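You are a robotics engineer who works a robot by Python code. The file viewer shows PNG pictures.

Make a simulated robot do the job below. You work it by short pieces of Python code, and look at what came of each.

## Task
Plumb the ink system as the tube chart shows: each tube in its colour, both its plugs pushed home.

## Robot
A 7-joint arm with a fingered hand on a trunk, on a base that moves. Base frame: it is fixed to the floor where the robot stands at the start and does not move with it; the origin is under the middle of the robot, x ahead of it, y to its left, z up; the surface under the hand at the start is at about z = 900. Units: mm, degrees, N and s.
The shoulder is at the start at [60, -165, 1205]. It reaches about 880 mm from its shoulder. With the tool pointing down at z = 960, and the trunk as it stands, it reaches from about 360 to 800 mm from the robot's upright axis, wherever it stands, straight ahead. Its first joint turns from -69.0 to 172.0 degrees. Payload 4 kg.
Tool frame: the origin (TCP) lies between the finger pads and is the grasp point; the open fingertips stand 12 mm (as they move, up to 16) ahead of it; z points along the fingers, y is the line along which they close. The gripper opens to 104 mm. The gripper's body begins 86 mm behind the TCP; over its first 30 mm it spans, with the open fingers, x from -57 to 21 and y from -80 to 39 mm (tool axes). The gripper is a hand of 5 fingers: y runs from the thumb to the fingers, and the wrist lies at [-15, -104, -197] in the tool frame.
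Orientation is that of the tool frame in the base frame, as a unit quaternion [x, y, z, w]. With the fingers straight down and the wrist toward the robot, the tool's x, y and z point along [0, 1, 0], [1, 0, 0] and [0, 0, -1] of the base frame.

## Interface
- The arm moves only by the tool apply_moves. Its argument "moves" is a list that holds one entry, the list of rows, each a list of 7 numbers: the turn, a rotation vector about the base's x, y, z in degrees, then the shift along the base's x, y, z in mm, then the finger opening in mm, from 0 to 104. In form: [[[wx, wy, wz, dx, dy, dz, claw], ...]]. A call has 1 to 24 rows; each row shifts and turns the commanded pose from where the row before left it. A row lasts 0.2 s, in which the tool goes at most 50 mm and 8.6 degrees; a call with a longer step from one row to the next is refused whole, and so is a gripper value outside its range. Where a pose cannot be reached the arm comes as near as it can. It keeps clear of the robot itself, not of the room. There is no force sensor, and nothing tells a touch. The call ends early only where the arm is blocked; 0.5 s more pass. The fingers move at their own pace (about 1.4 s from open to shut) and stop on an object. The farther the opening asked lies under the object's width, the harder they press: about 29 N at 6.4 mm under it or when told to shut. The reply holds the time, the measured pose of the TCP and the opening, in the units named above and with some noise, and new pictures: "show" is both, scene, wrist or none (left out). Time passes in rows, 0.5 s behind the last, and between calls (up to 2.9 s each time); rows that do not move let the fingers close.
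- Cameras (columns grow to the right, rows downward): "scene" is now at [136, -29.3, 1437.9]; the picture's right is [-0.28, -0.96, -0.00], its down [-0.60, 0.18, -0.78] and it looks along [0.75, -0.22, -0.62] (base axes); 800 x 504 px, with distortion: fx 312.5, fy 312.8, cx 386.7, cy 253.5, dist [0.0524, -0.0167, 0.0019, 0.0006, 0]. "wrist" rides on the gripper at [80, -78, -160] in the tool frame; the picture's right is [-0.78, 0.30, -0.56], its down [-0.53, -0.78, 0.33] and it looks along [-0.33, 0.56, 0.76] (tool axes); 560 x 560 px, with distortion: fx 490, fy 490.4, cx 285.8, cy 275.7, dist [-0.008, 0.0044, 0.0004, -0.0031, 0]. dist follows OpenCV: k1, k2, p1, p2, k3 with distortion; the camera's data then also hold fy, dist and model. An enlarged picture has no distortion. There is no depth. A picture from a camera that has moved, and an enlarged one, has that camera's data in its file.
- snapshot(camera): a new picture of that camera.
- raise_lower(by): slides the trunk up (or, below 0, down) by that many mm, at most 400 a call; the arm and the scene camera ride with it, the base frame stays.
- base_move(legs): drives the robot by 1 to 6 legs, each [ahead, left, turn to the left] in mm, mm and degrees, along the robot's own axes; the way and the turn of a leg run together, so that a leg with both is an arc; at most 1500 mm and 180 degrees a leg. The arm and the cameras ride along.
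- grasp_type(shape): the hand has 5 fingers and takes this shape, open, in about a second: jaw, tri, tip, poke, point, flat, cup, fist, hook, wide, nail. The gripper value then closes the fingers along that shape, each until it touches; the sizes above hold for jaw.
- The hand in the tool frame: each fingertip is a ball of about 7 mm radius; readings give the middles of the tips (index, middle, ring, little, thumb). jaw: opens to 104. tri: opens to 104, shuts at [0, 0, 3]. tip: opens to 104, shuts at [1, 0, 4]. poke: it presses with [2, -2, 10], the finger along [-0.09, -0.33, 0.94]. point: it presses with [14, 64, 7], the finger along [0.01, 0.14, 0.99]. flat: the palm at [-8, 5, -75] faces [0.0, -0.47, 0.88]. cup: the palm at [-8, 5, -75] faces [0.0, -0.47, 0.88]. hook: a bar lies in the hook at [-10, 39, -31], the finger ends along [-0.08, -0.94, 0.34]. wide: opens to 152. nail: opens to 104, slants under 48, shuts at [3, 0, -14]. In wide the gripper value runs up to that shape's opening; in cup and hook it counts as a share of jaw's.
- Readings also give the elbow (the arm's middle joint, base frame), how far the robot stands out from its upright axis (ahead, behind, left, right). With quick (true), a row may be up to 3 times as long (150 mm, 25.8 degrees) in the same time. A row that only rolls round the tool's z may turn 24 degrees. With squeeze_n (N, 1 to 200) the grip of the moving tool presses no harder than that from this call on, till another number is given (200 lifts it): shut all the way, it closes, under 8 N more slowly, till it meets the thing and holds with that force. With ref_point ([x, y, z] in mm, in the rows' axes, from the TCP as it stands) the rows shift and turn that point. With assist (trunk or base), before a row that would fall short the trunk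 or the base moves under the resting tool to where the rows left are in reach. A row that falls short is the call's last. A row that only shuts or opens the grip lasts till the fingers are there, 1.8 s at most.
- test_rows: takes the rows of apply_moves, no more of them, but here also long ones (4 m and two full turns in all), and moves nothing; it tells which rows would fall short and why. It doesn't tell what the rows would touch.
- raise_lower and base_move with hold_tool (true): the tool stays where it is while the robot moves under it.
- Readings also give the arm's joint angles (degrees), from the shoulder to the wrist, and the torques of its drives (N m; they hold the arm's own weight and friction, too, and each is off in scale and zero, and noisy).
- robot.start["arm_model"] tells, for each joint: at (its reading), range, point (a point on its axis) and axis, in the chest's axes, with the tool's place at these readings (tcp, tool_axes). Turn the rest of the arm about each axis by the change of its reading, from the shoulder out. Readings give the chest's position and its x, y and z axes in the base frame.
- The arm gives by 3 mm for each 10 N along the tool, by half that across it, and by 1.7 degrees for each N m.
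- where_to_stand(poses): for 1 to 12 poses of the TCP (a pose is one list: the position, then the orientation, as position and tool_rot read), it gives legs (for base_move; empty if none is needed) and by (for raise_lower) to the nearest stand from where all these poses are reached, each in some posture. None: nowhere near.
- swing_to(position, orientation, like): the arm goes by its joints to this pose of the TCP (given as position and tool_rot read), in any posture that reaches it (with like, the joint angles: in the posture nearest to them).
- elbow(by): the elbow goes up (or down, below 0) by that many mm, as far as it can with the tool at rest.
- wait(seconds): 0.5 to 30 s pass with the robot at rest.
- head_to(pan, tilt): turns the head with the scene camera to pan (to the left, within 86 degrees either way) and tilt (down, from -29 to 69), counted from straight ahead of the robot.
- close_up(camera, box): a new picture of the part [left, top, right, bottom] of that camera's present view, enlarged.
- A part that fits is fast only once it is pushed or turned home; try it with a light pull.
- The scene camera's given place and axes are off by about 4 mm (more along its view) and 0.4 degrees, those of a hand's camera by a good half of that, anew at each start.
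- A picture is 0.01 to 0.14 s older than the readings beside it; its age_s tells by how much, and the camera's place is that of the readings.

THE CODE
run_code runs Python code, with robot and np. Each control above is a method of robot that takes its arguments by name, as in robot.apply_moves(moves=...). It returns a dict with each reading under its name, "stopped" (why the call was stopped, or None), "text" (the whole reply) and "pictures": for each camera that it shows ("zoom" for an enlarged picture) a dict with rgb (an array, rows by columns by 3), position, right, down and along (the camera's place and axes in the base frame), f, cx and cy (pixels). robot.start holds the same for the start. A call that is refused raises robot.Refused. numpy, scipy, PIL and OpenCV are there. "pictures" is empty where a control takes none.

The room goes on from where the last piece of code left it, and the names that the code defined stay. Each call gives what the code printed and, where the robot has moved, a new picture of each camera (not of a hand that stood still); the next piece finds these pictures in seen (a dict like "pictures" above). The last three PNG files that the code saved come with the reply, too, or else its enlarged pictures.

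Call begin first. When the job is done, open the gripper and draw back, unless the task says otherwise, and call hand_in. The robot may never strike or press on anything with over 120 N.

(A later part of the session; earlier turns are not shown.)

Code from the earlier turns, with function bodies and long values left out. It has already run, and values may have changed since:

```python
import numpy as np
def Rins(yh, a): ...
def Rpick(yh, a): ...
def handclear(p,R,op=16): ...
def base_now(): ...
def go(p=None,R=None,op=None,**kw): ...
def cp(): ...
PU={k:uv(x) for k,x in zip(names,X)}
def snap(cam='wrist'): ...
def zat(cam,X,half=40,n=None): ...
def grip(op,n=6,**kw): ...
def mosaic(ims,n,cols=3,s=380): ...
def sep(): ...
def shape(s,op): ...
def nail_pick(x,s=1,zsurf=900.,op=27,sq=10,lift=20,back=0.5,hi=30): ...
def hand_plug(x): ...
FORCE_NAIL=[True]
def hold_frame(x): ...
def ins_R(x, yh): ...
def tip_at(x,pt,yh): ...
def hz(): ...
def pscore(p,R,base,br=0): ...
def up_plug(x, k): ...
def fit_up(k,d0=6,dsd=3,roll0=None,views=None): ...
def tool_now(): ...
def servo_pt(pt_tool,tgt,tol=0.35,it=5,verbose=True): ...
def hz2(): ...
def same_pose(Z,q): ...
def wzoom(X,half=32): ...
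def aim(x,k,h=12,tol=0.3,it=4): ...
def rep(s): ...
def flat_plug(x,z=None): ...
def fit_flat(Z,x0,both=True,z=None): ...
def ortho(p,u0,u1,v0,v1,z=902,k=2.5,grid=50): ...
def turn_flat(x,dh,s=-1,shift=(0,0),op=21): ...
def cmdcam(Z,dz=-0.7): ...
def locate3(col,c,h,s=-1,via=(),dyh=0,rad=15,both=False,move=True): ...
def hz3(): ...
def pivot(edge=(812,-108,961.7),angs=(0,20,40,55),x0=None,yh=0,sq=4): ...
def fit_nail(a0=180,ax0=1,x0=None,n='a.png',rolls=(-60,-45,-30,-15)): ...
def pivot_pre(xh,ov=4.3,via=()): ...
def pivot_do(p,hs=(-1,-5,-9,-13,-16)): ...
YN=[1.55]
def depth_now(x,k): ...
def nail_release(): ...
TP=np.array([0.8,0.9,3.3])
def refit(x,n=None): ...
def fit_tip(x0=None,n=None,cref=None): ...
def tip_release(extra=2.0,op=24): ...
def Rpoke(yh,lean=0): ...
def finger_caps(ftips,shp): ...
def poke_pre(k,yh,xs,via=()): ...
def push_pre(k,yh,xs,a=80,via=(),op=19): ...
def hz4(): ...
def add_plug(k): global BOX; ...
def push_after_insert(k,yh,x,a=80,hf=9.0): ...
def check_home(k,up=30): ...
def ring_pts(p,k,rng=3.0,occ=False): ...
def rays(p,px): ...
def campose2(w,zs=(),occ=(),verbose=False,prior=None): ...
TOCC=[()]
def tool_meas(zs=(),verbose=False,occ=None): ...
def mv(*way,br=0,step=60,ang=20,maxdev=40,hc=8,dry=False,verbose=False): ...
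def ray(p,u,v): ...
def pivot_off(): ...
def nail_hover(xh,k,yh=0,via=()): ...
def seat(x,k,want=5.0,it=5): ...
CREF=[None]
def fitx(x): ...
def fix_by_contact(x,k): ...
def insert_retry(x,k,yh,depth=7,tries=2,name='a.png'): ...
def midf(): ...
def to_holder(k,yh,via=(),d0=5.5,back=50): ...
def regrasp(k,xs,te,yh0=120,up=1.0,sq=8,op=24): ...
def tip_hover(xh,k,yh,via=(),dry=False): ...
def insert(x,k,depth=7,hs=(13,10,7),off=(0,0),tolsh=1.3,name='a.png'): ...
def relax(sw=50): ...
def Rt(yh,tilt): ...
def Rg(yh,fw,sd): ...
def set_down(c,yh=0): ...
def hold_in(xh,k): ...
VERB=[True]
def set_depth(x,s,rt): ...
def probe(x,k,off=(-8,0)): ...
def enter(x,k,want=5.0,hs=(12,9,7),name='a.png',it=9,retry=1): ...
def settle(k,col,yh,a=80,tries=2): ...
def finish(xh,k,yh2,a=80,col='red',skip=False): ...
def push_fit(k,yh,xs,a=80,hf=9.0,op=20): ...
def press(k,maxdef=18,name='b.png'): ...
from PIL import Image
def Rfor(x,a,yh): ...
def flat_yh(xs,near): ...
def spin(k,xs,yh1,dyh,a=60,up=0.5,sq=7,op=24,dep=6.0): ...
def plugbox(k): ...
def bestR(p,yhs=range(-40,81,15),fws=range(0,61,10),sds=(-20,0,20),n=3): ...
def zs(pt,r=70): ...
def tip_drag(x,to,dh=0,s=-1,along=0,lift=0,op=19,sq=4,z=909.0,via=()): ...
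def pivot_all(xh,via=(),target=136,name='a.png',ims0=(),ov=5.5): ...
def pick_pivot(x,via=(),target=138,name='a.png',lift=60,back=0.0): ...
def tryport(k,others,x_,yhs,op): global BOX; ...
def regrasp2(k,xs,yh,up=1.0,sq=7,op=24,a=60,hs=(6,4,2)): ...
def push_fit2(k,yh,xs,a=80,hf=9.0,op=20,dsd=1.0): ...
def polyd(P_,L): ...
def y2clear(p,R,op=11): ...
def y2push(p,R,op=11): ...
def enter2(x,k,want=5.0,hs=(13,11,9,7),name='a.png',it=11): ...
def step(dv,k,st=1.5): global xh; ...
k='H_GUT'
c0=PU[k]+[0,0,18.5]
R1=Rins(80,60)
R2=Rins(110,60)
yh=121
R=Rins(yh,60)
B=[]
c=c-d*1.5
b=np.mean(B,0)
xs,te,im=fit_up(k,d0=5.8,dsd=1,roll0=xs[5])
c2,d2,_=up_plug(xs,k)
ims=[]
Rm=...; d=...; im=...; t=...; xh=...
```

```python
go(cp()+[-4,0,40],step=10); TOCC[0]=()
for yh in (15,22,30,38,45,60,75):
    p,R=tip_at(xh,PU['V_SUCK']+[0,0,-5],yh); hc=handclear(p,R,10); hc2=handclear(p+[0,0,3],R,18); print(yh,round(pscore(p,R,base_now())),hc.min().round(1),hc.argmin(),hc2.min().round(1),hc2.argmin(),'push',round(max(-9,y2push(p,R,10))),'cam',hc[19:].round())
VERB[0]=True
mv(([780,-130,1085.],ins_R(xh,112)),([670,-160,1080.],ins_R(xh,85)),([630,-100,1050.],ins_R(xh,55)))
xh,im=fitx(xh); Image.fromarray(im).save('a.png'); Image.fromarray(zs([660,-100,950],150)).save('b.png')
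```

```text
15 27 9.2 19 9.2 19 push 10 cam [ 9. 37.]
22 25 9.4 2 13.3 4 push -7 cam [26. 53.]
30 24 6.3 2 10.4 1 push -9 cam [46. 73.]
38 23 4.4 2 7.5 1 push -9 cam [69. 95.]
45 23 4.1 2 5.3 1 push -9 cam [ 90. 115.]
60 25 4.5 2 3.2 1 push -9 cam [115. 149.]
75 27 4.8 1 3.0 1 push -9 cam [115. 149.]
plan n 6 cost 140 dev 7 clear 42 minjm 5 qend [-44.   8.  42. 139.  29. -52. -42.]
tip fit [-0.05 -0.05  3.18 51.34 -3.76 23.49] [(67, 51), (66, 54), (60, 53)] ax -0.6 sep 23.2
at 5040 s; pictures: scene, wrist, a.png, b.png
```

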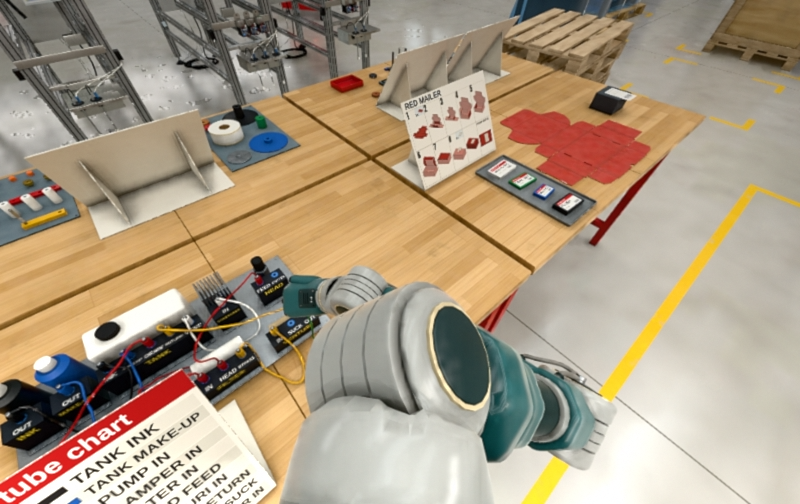

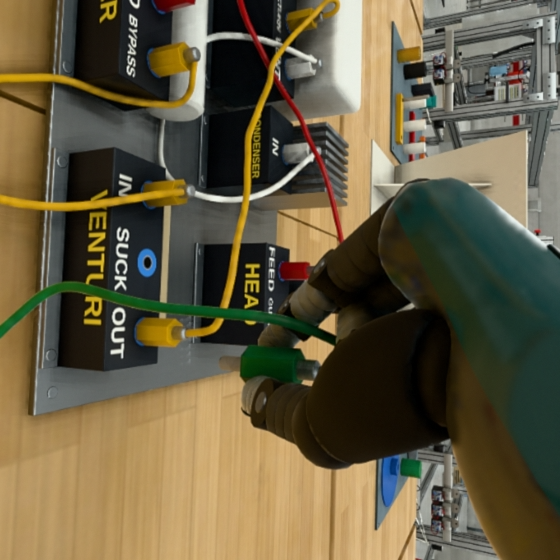

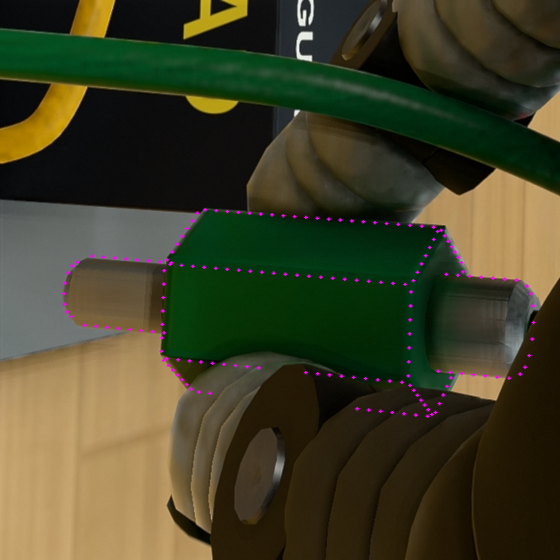

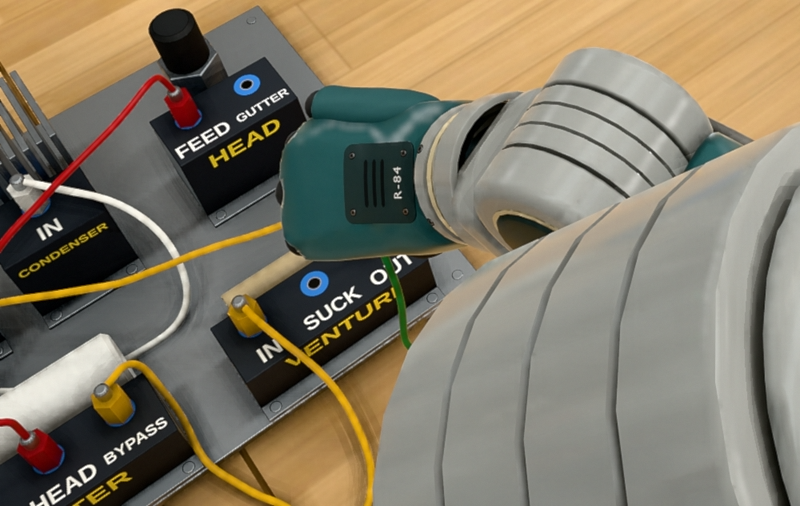

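```python
for yh in (15,20,25,30,38,50,65,75):
  s='%d'%yh
  for dp in (0,4):
    xf=xh.copy(); xf[3]+=dp; R=ins_R(xf,yh); p=PU['V_SUCK']+[0,0,-5]-R@hold_frame(xh)[0]; hc=handclear(p,R,10); hc2=handclear(p+[0,0,3],R,18)
    s+=' | sc %d  %.1f(%d) %.1f(%d) push %d cam %d'%(pscore(p,R,base_now()),hc.min(),hc.argmin(),hc2.min(),hc2.argmin(),max(-9,y2push(p,R,10)),hc[19:].min())
  print(s)
```

```text
15 | sc 22  4.2(19) 4.2(19) push 5 cam 4 | sc 26  10.2(4) 11.7(19) push 9 cam 11
20 | sc 26  8.6(2) 13.0(4) push -9 cam 15 | sc 25  10.2(4) 13.0(4) push 5 cam 23
25 | sc 25  6.5(2) 11.2(2) push -9 cam 28 | sc 24  9.1(2) 13.0(4) push -8 cam 35
30 | sc 24  4.8(2) 9.3(2) push -9 cam 42 | sc 24  7.4(2) 11.6(2) push -9 cam 49
38 | sc 24  3.4(2) 7.0(1) push -9 cam 65 | sc 23  5.5(2) 9.1(1) push -9 cam 72
50 | sc 24  3.4(2) 4.1(1) push -9 cam 101 | sc 24  5.1(2) 5.7(1) push -9 cam 109
65 | sc 25  4.6(1) 3.1(1) push -9 cam 101 | sc 26  5.6(1) 4.2(1) push -9 cam 113
75 | sc 27  4.9(1) 3.2(1) push -9 cam 101 | sc 28  5.7(1) 4.0(1) push -9 cam 113
at 5040 s; pictures: none, as the robot has not moved
```

```python
p,R=tip_at(xh,PU['V_SUCK']+[0,0,16],27)
mv(([640,-70,1030.],ins_R(xh,38)),(p+[-20,0,28],R)); go(p+[-8,0,12],R,step=6); go(p+[0,0,4],R,step=5); xh,im=fitx(xh)
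p,R=tip_at(xh,PU['V_SUCK']+[0,0,15],27); print(handclear(p-[0,0,20],R,10).round()); go(p,R,step=5); Image.fromarray(im).save('a.png')
```

```text
plan n 2 cost 122 dev 8 clear 38 minjm 8 qend [-27.   9.  16. 129. -25. -67.   1.]
tip fit [-0.06 -0.13  3.09 50.81 -4.6  24.37] [(79, 51), (78, 51), (77, 52)] ax -0.6 sep 23.2
[11. 10.  6. 40. 10. 20. 39. 56. 22. 38. 50. 19. 36. 54. 48. 70. 67. 92.
 64. 34. 59.]
at 5052 s; pictures: scene, wrist, a.png
```

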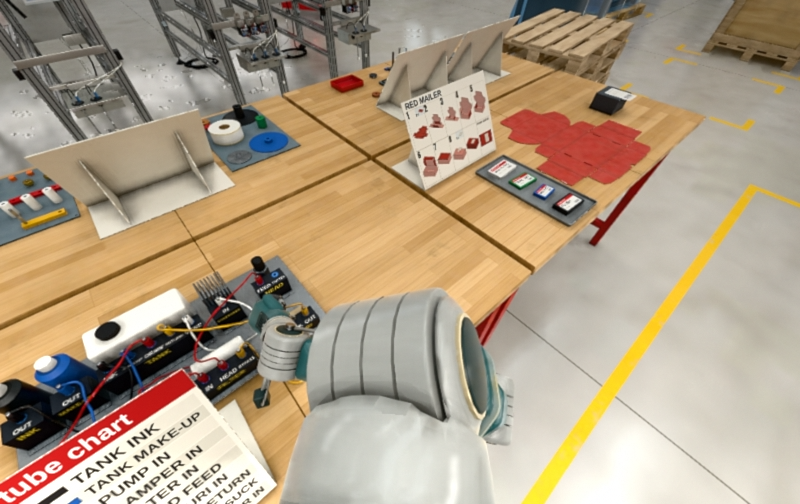

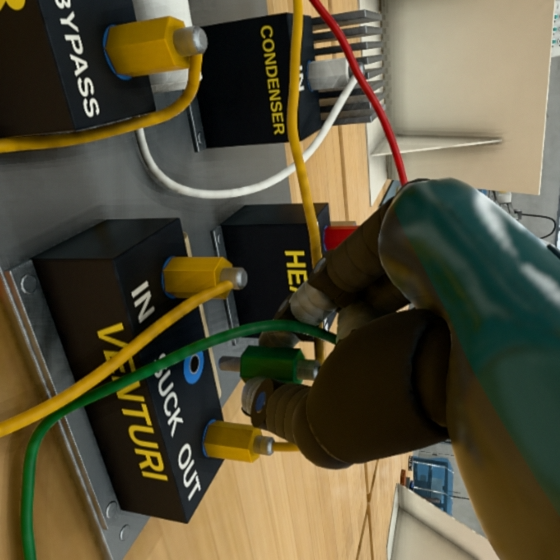

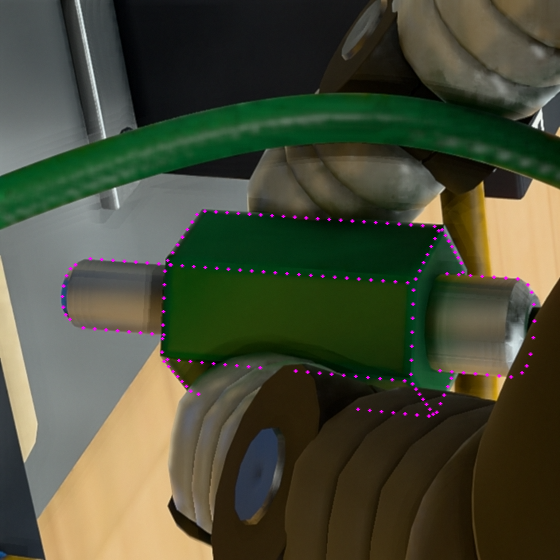

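```python
VERB[0]=False
xh,ok=enter2(xh,'V_SUCK',want=4.5); print(ok,sep(),xh)
```

```text
bias [-1.23  2.75 -1.2 ] sd [0.62 0.45 0.59] n 1.8 tilt [-0.39  0.04]
  h 4 [-0.98  0.08  3.98] 1.3
  h 3 [-0.01  0.21  3.15] 1.6
  tip [-0.71  0.44  0.6 ] depth -0.4 tilt [-1.  -0.6] slip 0.6 defl 1.9 1.3
  tip [ 0.45 -0.31  0.78] depth -0.9 tilt [-0.2 -2.2] slip 1.3 defl 2.7 1.3
  stuck
False 24.299999999999997 [-0.91  0.04  2.16 52.85 -5.97 30.08]
at 5058 s; pictures: scene, wrist, a.png
```

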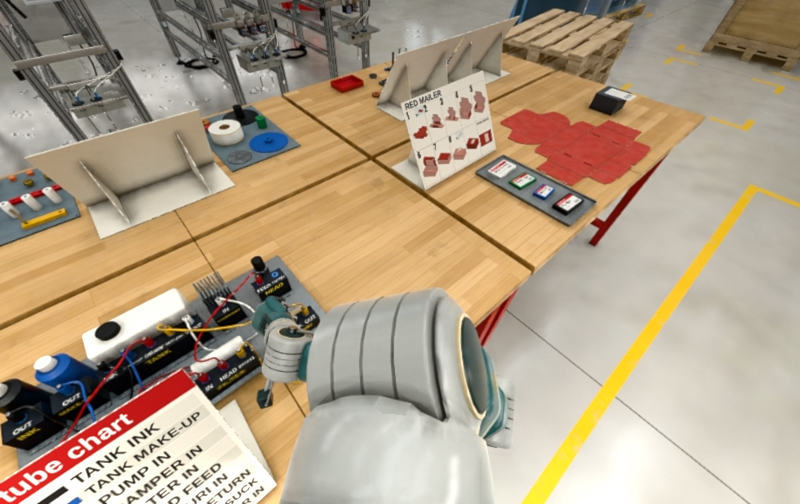

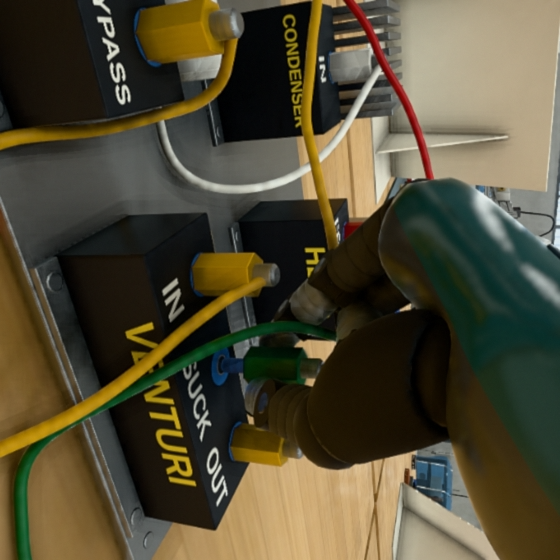

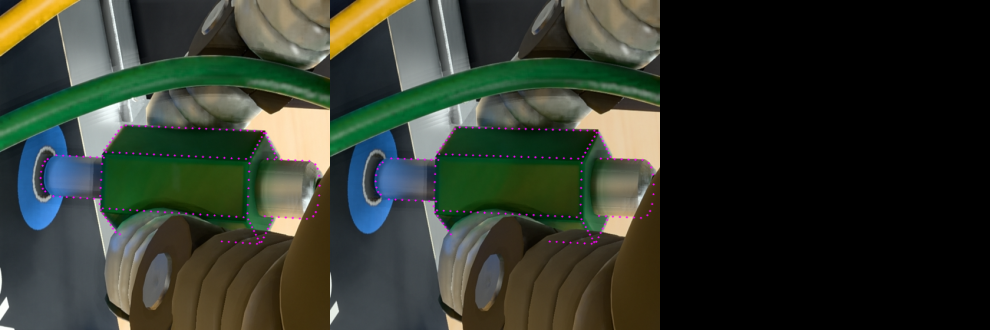

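```python
k='V_SUCK'; E=[]
for i in range(3):
    xh,im=fitx(xh); t,Rm,n,q=tool_meas([zat('wrist',PU[k],22)]); tip,d=hold_frame(xh); E.append(t+Rm@tip-PU[k])
e=np.mean(E,0); r_=e+PU[k]-q['position']; r_/=np.linalg.norm(r_); s=np.clip((-0.15-e[2])/r_[2],-3,3); print(np.round(E,2),r_,s,'true tip',e+s*r_)
xh=set_depth(xh,s,Rm.T@r_); go(cp()+[0,0,12],step=3); xh,im=fitx(xh); print(xh,CREF)
p,R=tip_at(xh,PU[k]+[0,0,13],27); print(handclear(p-[0,0,18],R,10).round()); go(p,R,step=4); xh,im=fitx(xh); print(xh)
xh,ok=enter2(xh,k,want=4.5); print(ok,sep(),xh)
```

```text
[[ 0.64 -0.43  0.99]
 [ 0.88 -0.66  0.91]
 [ 0.83 -0.6   0.91]] [ 0.73 -0.53 -0.44] 2.501921966302022 true tip [ 2.6  -1.89 -0.15]
[-1.19  1.    4.78 52.88 -5.02 22.51] [array([-0.02,  1.83,  5.47])]
[12.  9.  6. 42. 10. 21. 42. 59. 22. 39. 50. 19. 37. 55. 51. 72. 69. 96.
 69. 36. 62.]
[-1.27  1.04  4.82 50.82 -5.86 24.41]
 bias [-1.25  1.68 -1.48] sd [0.49 0.3  0.38] n 1.8 tilt [-1.45  1.71]
  h 4 [0.84 0.22 3.21] 1.3
  h 3 [-0.42 -0.2   3.29] 1.3
  tip [-0.4  -0.18 -0.75] depth 0.8 tilt [-1.7  1.7] slip -0.0 defl 1.2 1.3
  tip [ 1.5  -1.   -2.29] depth 1.8 tilt [ 1.4 -0.6] slip 0.2 defl 0.8 1.4
  tip [-0.87  0.82 -2.82] depth 3.1 tilt [-2.   1.6] slip 0.5 defl 1.2 1.4
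  tip [-0.84  0.74 -3.42] depth 3.7 tilt [-1.7  0.2] slip 0.6 defl 1.8 1.5
  tip [-0.67  0.61 -3.44] depth 3.7 tilt [-1.2 -0.1] slip 0.8 defl 2.9 1.4
  tip [-0.74  0.78 -5.5 ] depth 5.8 tilt [-0.7  0.2] slip 0.8 defl 2.1 1.3
True 24.1 [-1.6   1.2   4.05 52.34 -6.03 29.47]
at 5074 s; pictures: scene, wrist, a.png
```

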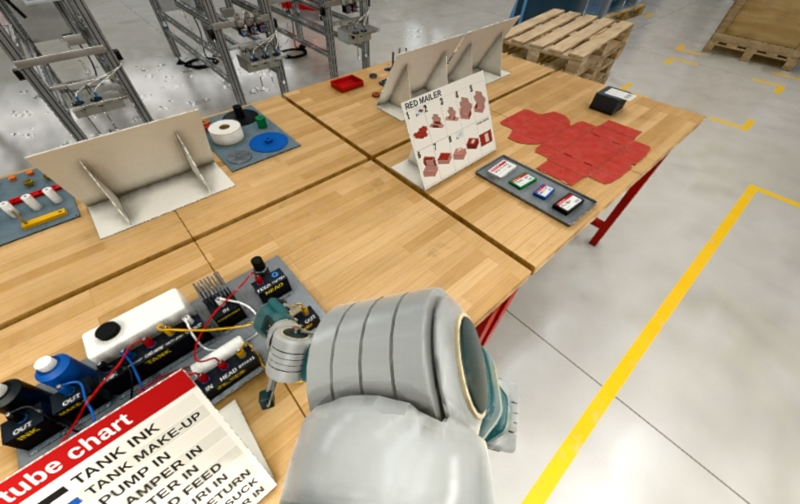

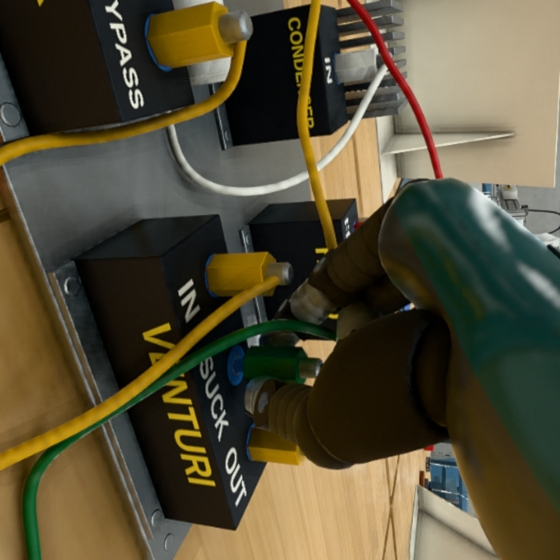

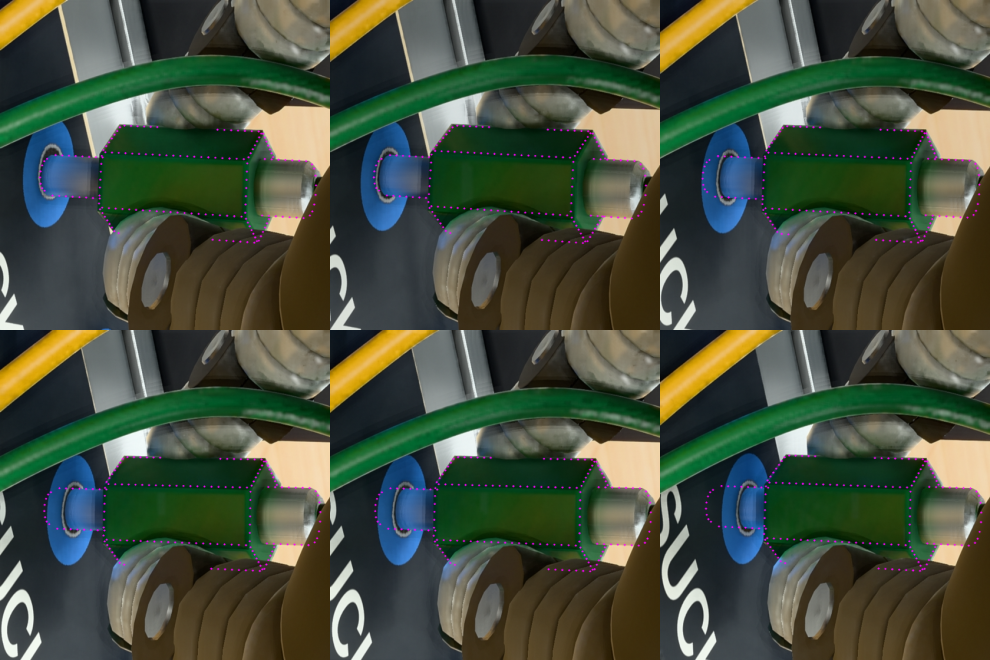

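```python
TOCC[0]=(k,); go(cp()+[0,0,2]); grip(17,5); grip(21,3); ims=[]
R=Rins(32,62); go(PU[k]+[-1,0,36]-R@TP,R,step=4); ims.append(snap()['rgb'])
R=Rins(42,80); go(PU[k]+[-2,0,58]-R@TP,R,step=5); ims.append(snap()['rgb']); mosaic(ims,'a.png',s=500)
xs,te,im=fit_up(k,d0=5.8); Image.fromarray(im).save('b.png')
for yh in (20,35,50,65):
    R=Rins(yh,80); print(yh,[(round(pscore(PU[k]+[0,0,h]-R@TP,R,base_now())),handclear(PU[k]+[0,0,h]-R@TP,R,op).min().round(1),round(max(-9,y2push(PU[k]+[0,0,h]-R@TP,R,op)))) for h,op in ((37,20),(29,6))])
```

```text
standing V_SUCK [-0.02  0.07  5.86  0.62 -0.14 58.18] [61, 61, 59, 59] rings 1.8 tool err [-1.06  1.23  0.85]
20 [(22, np.float64(24.9), 8), (23, np.float64(22.0), 0)]
35 [(24, np.float64(20.5), -8), (25, np.float64(17.9), 0)]
50 [(27, np.float64(15.8), -9), (28, np.float64(14.6), -9)]
65 [(30, np.float64(12.8), -9), (30, np.float64(12.9), -9)]
at 5080 s; pictures: scene, wrist, a.png, b.png
```

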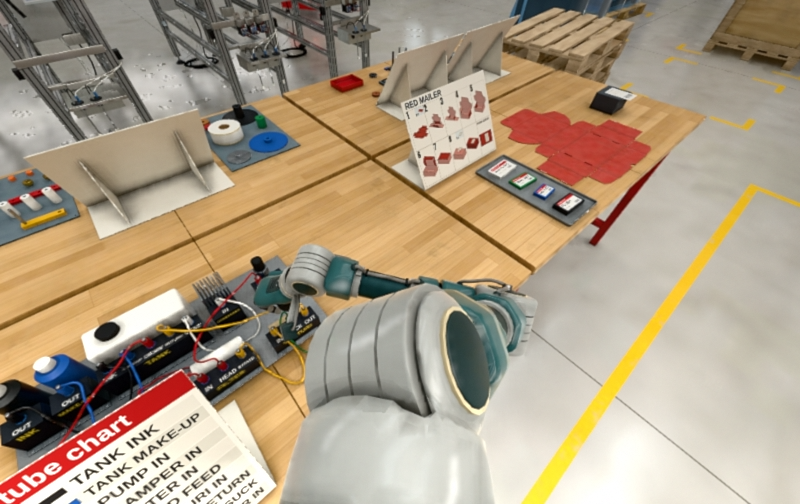

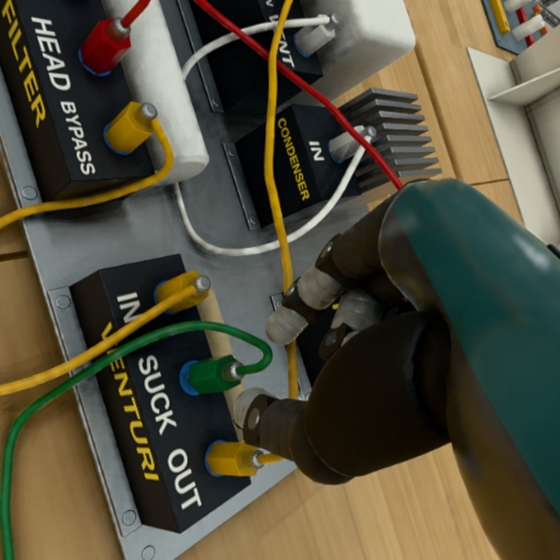

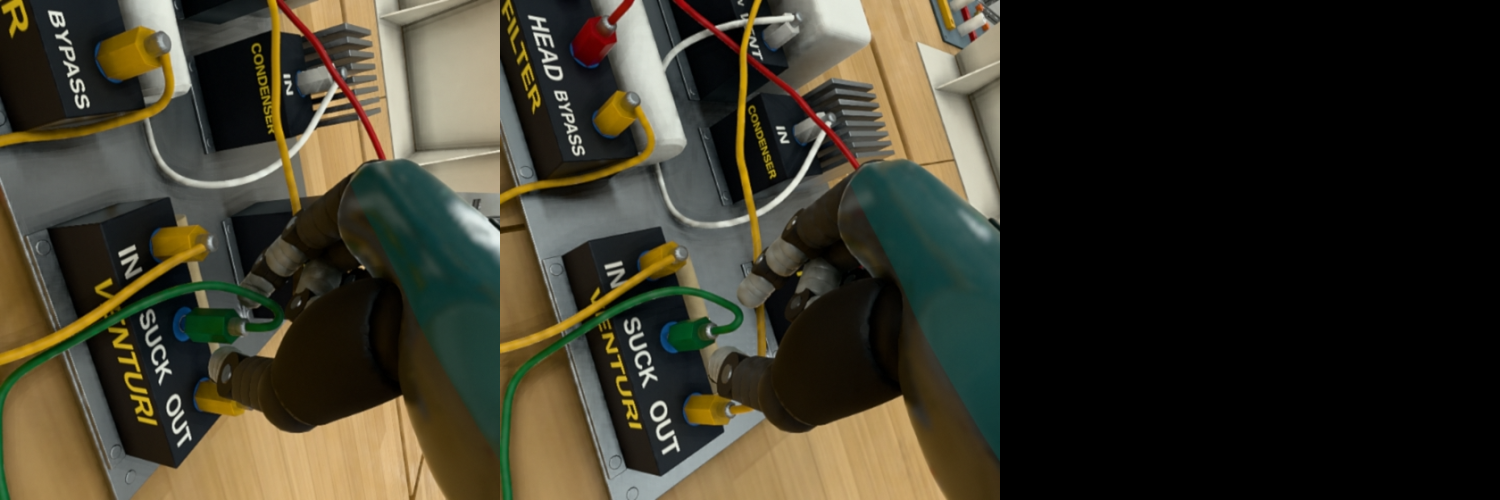

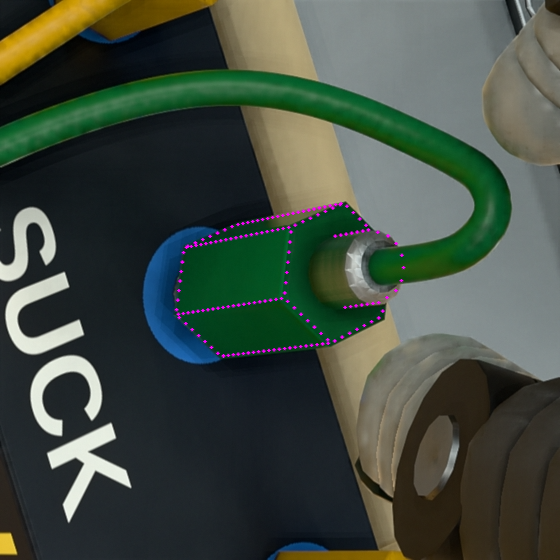

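```python
R=Rins(38,80); go(PU[k]+[0,0,52]-R@TP,R,step=5)
print(settle(k,'green',38,80,tries=2))
```

```text
standing V_SUCK [ 0.39 -0.02  5.7   0.1   0.49 58.06] [63, 62, 61, 59] rings 1.4 tool err [-0.53  1.19  0.25]
 bias [-0.52  0.36 -0.44] 3
standing V_SUCK [ 0.41  0.23  5.86  0.13 -1.32 56.11] [51, 51, 51, 51] rings 1.8 tool err [-0.66  0.09 -0.05]
  ferrule x 1.0 y 1.2
standing V_SUCK [ 0.25  0.37  5.82  1.08 -1.63 58.52] [50, 50, 49, 49] rings 1.8 tool err [-0.79 -0.28 -0.11]
  ferrule x 1.1 y 1.1
 press sep 18.3 6.5
   -3 [-1.1  2.  14.8] 2.1 defl 2.0 F 7.4 18.5
   -5.5 [ 0.4  1.3 13.6] 1.7 defl 3.4 F 10.8 17.7
   -8 [-0.2  0.3 12.3] 1.6 defl 4.6 F 10.0 17.8
   -10 [ 0.2 -0.2  9.7] 1.7 defl 3.9 F 8.7 17.8
   -12 [ 0.2 -0.6  8.1] 1.8 defl 4.4 F 8.8 17.8
   -14 [-0.1 -0.4  8.1] 1.8 defl 6.3 F 14.2 17.8
   -16 [ 0.4 -0.3  7.7] 2.1 defl 8.0 F 16.0 16.4
   -18 [ 0.2 -0.2  7.3] 1.8 defl 9.6 F 22.5 16.4
   -20 [ 0.4 -0.   7.2] 1.9 defl 11.5 F 23.4 16.6
home True
standing V_SUCK [-0.39  0.02 10.58  0.64 -1.17 44.89] [63, 62, 62, 59] rings 2.5 tool err [ 0.68 -0.6  -2.05]
DONE V_SUCK
True
at 5100 s; pictures: scene, wrist, b.png, c.png
```

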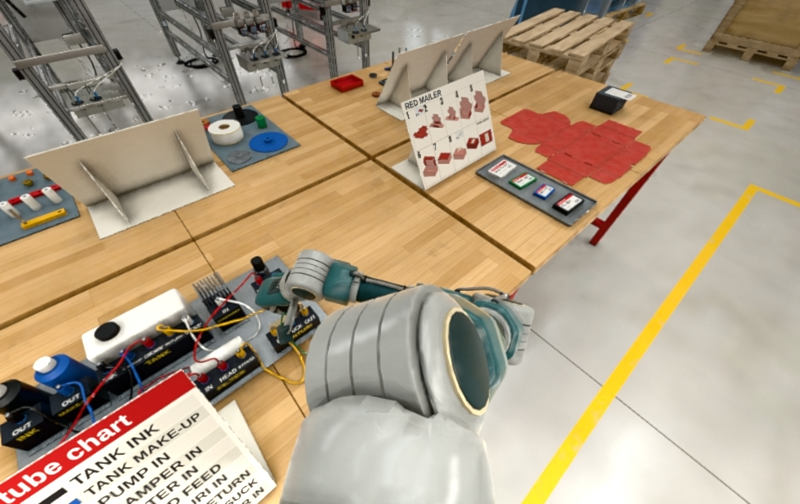

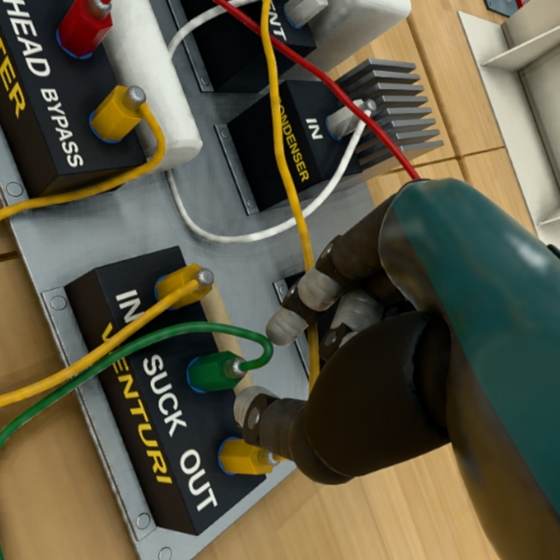

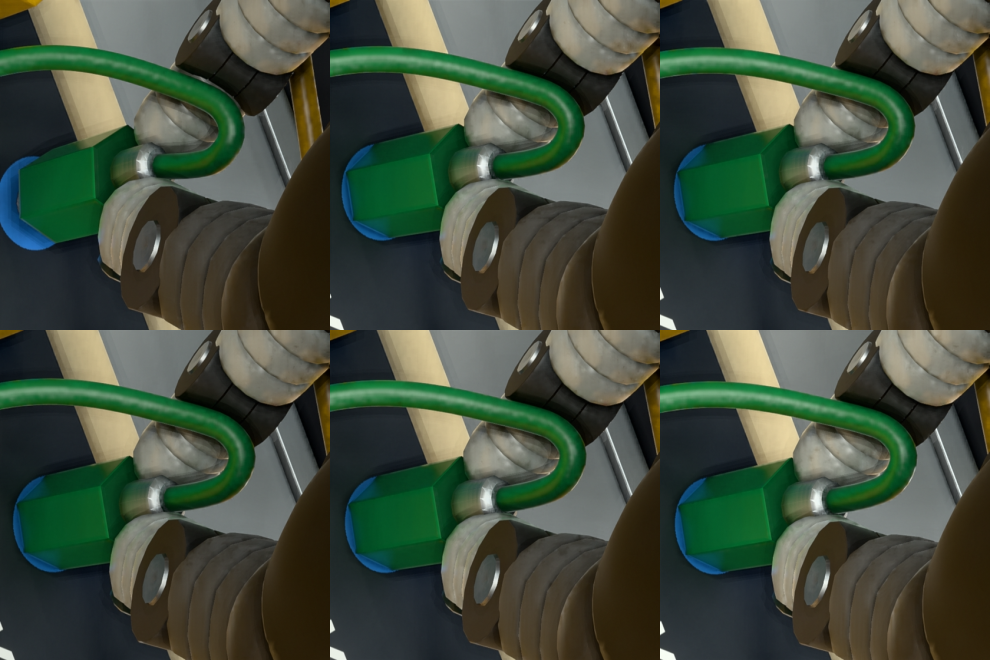

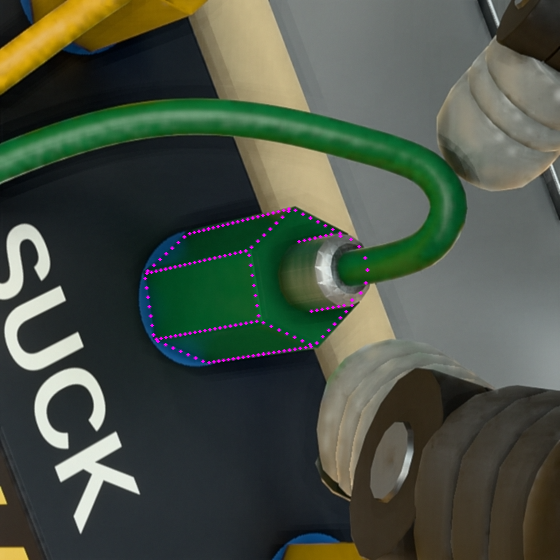

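```python
go(cp()+[0,0,50]); VERB[0]=True
mv(([660,-120,1090.],Rpick(40,0)))
shape('nail',25); FORCE_NAIL[0]=True; YN[0]=0.2; CREF[0]=None
mv(([560,-270,1100.],Rpick(40,0)))
Image.fromarray(ortho(snap(),460,760,-380,40,k=2.0)).save('a.png')
```

```text
plan n 2 cost 24 dev 1 clear 68 minjm 17 qend [-42.  30.  57. 125.  64. -74. -15.]
plan n 4 cost 24 dev 2 clear 131 minjm 18 qend [-42.  11.  86. 120.  78. -93. -46.]
at 5111 s; pictures: scene, wrist, a.png
```

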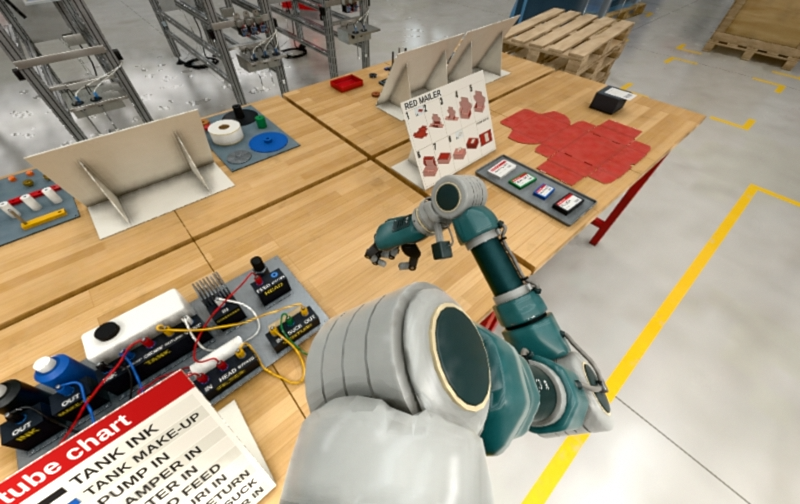

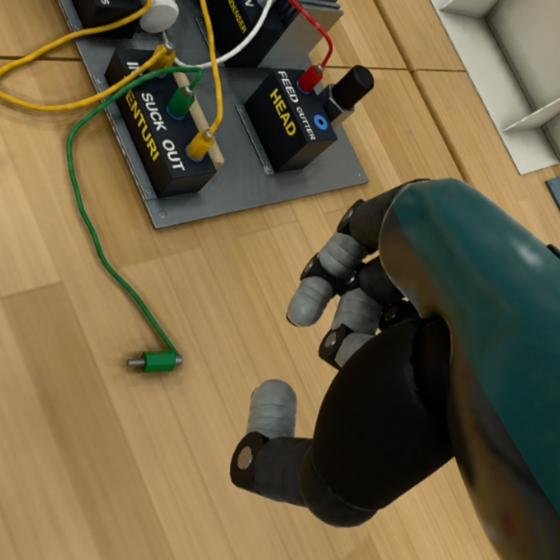

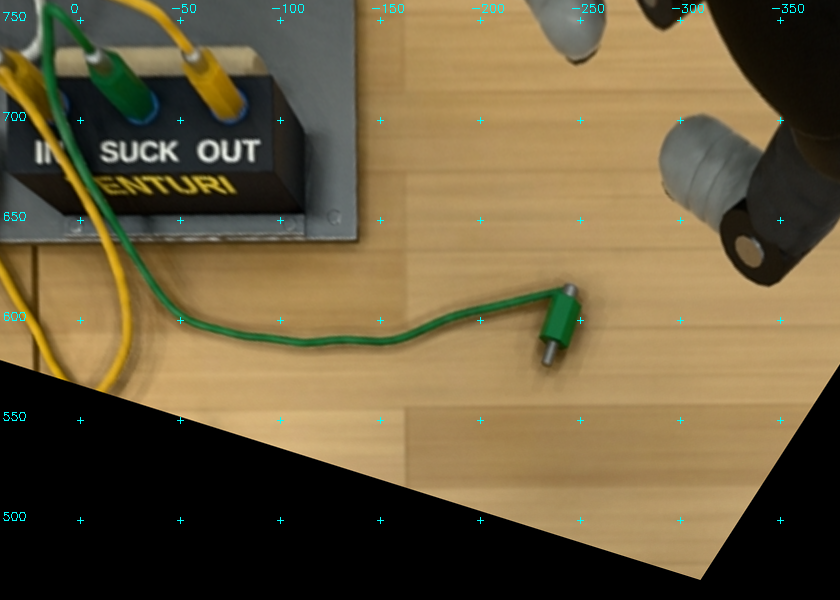

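```python
x,im=locate3('green',[598,-239],165,s=1,both=True); Image.fromarray(im).save('b.png'); print(x); assert abs(x[2]-165)<15
print([round(pscore([612,-262,905.],Rpick(yh,0),base_now())) for yh in (130,150,160,170)])
x=turn_flat(x,85,s=1,shift=(5,8)); print(x)
Image.fromarray(snap()['rgb']).save('a.png')
```

```text
plan n 3 cost 16 dev 1 clear 87 minjm 23 qend [-36.  24.  64.  94.  79. -91. -82.]
flat [ 597.56 -241.31  161.75] [94, 70]
flat [ 597.62 -240.73  162.  ] [93]
flat [ 598.2  -241.01  161.93] [92]
[ 597.79 -241.02  161.89]
[20, 21, 20, 15]
sep 26.700000000000003
[ 613.39 -256.4   246.89]
at 5132 s; pictures: scene, wrist, b.png, a.png
```

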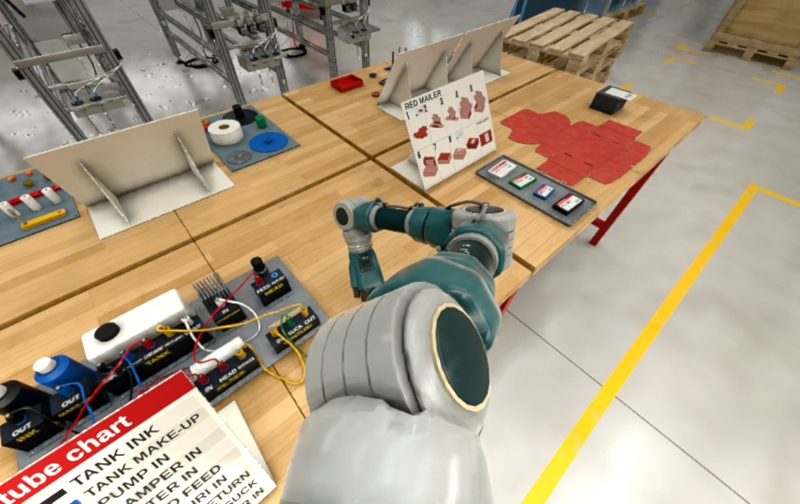

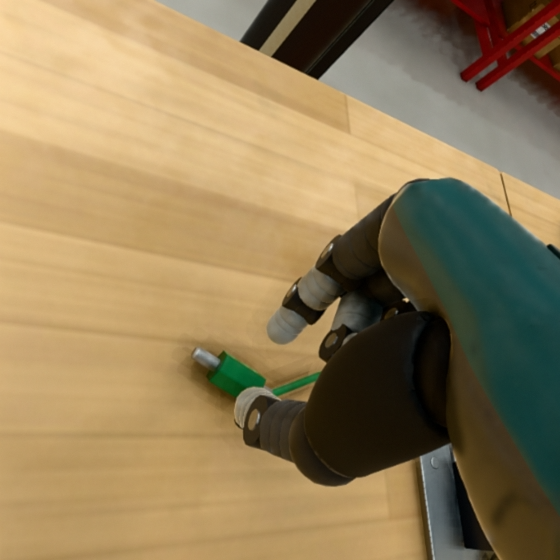

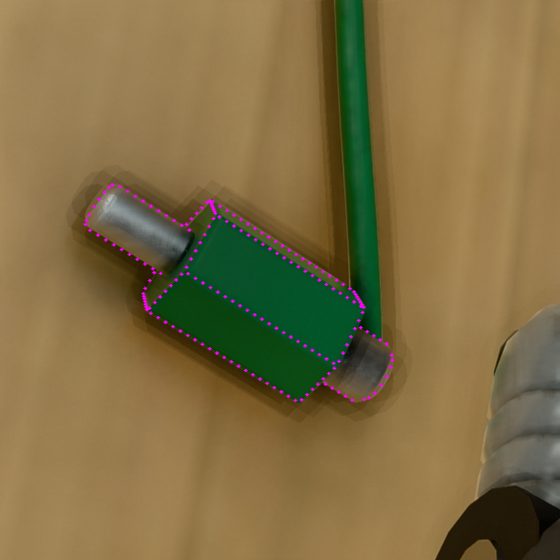

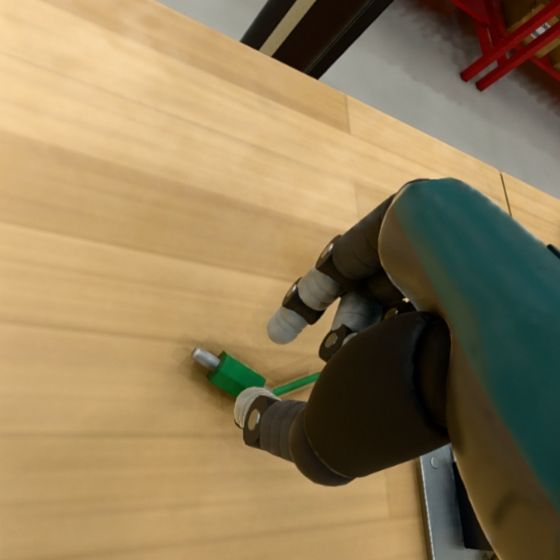

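```python
go(cp()+[0,0,30]); shape('nail',25); FORCE_NAIL[0]=True
x,im=locate3('green',[613,-256],-113,s=-1,via=[([610,-255,1000.],Rpick(100,0)),([610,-255,1000.],Rpick(35,0))],both=True); Image.fromarray(im).save('a.png'); print(x)
```

```text
plan n 10 cost 109 dev 2 clear 84 minjm 16 qend [-44.   7.  57. 120.  22. -62.  28.]
flat [ 616.87 -256.47 -115.29] [90, 72]
flat [ 616.3  -255.55 -115.35] [90]
flat [ 616.35 -255.83 -115.18] [89]
[ 616.51 -255.95 -115.27]
at 5148 s; pictures: scene, wrist, a.png
```

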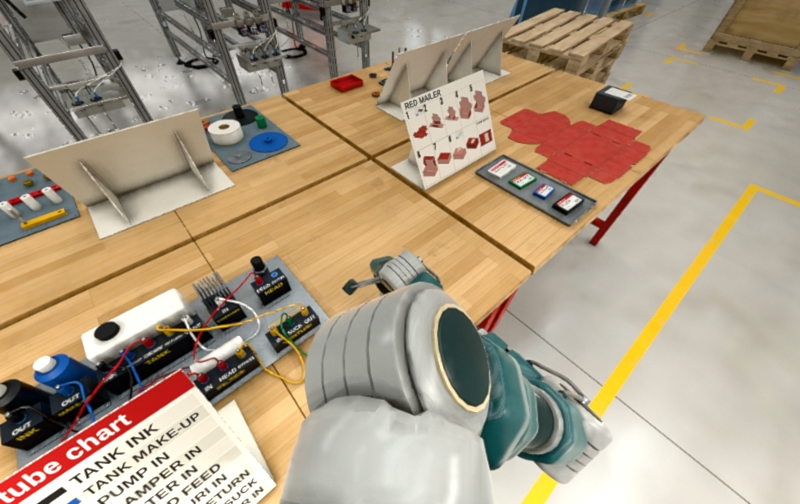

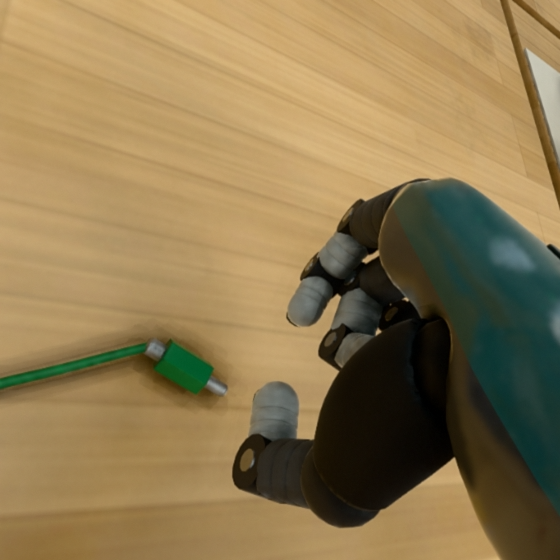

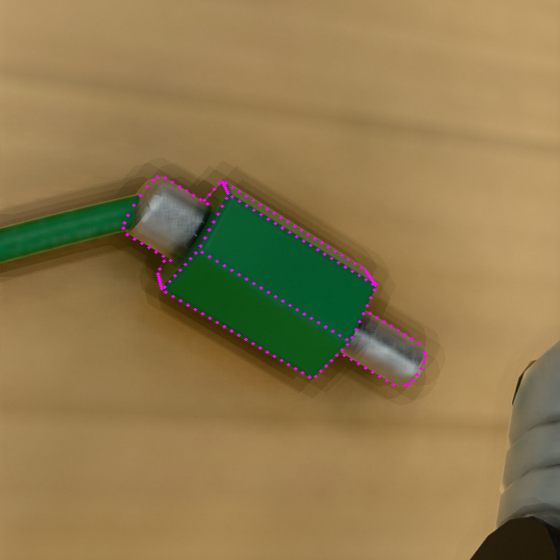

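```python
ok=nail_pick(x,s=-1,back=0.0,lift=45,sq=6,op=25); assert ok
xh,im0=fit_nail(n=None); ax=(hand_plug(xh)[0]-midf())@hand_plug(xh)[1]; Image.fromarray(im0).save('a.png'); assert -3.2<ax<3
mv(([640,-200,1040.],Rpick(-5,0)),([680,-160,1130.],Rpick(10,0)),([740,-135,1170.],Rpick(10,0)))
Image.fromarray(zs([700,-60,1000],140)).save('b.png'); xh,im0=fit_nail(n=None)
```

```text
nail F 2.8 sep 26.2 -> 25.9 [[4.2, 11.5, -13.9], [2.8, -14.4, -14.7]]
nail fit [  2.2    0.07  -9.64 182.63   2.51 -42.92] [(70, 183), (70, 183), (69, 182), (69, 182), (65, 183), (65, 182)] lat -4.7 ax 0.4 sep 25.9
plan n 7 cost 61 dev 1 clear 52 minjm 14 qend [-37.  47.  59. 122.  51. -84.  23.]
nail fit [  2.21   0.18 -10.05 183.18   1.49 -43.03] [(70, 183), (68, 181), (66, 179), (64, 182), (63, 182), (62, 180)] lat -4.3 ax 0.3 sep 25.8
at 5164 s; pictures: scene, wrist, a.png, b.png
```

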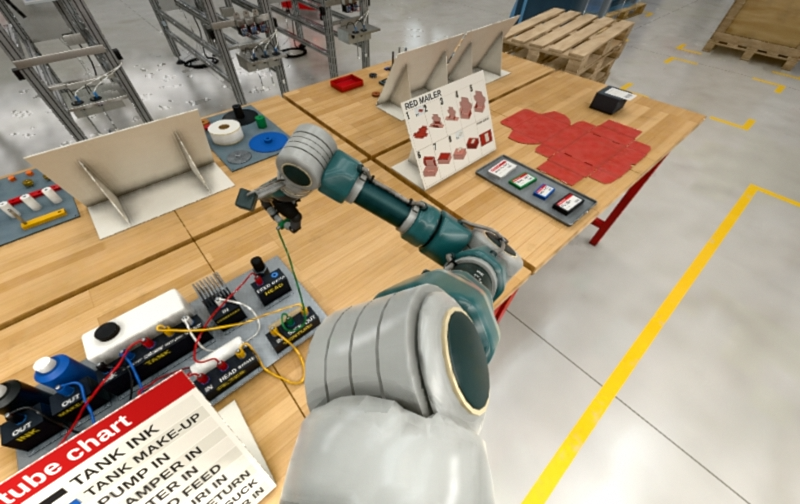

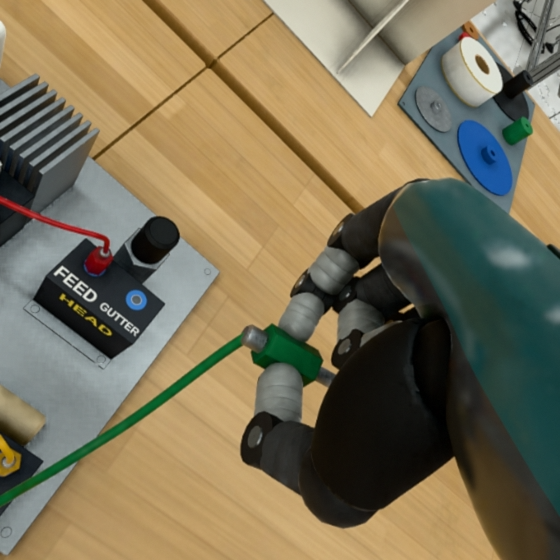

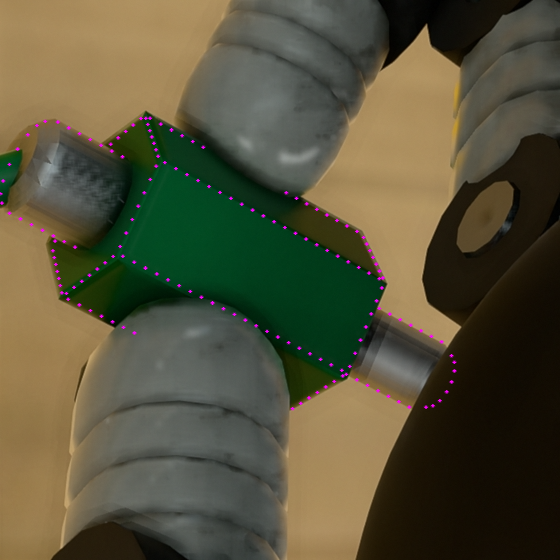

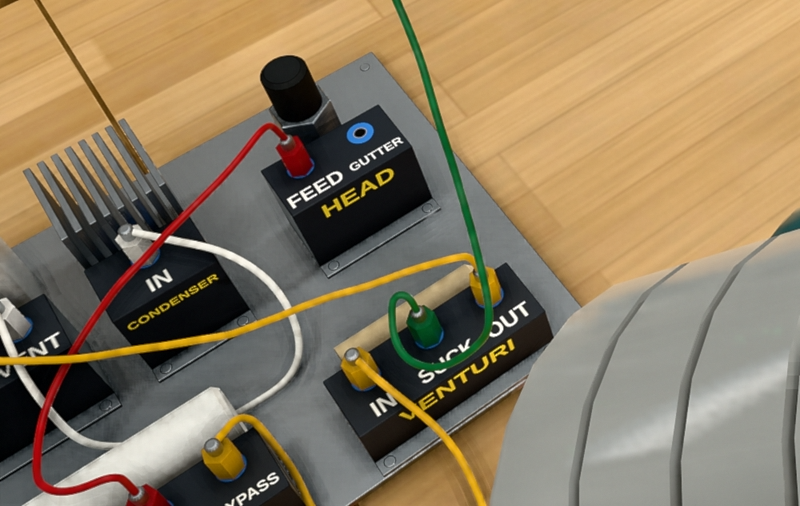

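```python
xh=pivot_all(xh,via=[([790,-95,1150.],Rpick(5,0))],target=139,ims0=[im0]); print(xh,sep())
```

```text
plan n 5 cost 12 dev 1 clear 36 minjm 25 qend [-22.  42.  30.  98.  29. -63.  31.]
nail fit [  2.05   0.18  -9.54 182.41   0.52 -41.72] [(63, 182), (62, 182), (61, 181), (60, 181), (52, 179), (50, 178)] lat -4.8 ax 0.6 sep 24.8
 bias [-0.8   0.8  -0.99] 3 L 18.4 D 12.9 h0 4.5
nail fit [  1.23   0.18 -11.43 149.85   0.6  -42.72] [(53, 150), (53, 150), (52, 150), (47, 149), (39, 146), (36, 150)] lat -1.7 ax 2.8 sep 23.2
nail fit [  1.1    0.19 -12.09 143.13   1.32 -38.96] [(50, 143), (49, 143), (49, 143), (45, 143), (37, 145), (27, 145)] lat -0.7 ax 2.7 sep 23.2
nail fit [  1.34   0.23 -13.25 137.48   3.5  -36.03] [(46, 137), (45, 138), (45, 138), (38, 138), (38, 138), (36, 138)] lat 0.2 ax 1.8 sep 23.2
nail fit [  1.49   0.11 -12.49 144.54  -1.12 -39.26] [(59, 145), (59, 144), (59, 145), (56, 144), (55, 144), (46, 142)] lat -0.7 ax 2.1 sep 22.9
[  1.49   0.11 -12.49 144.54  -1.12 -39.26] 22.9
at 5180 s; pictures: scene, wrist, a.png
```

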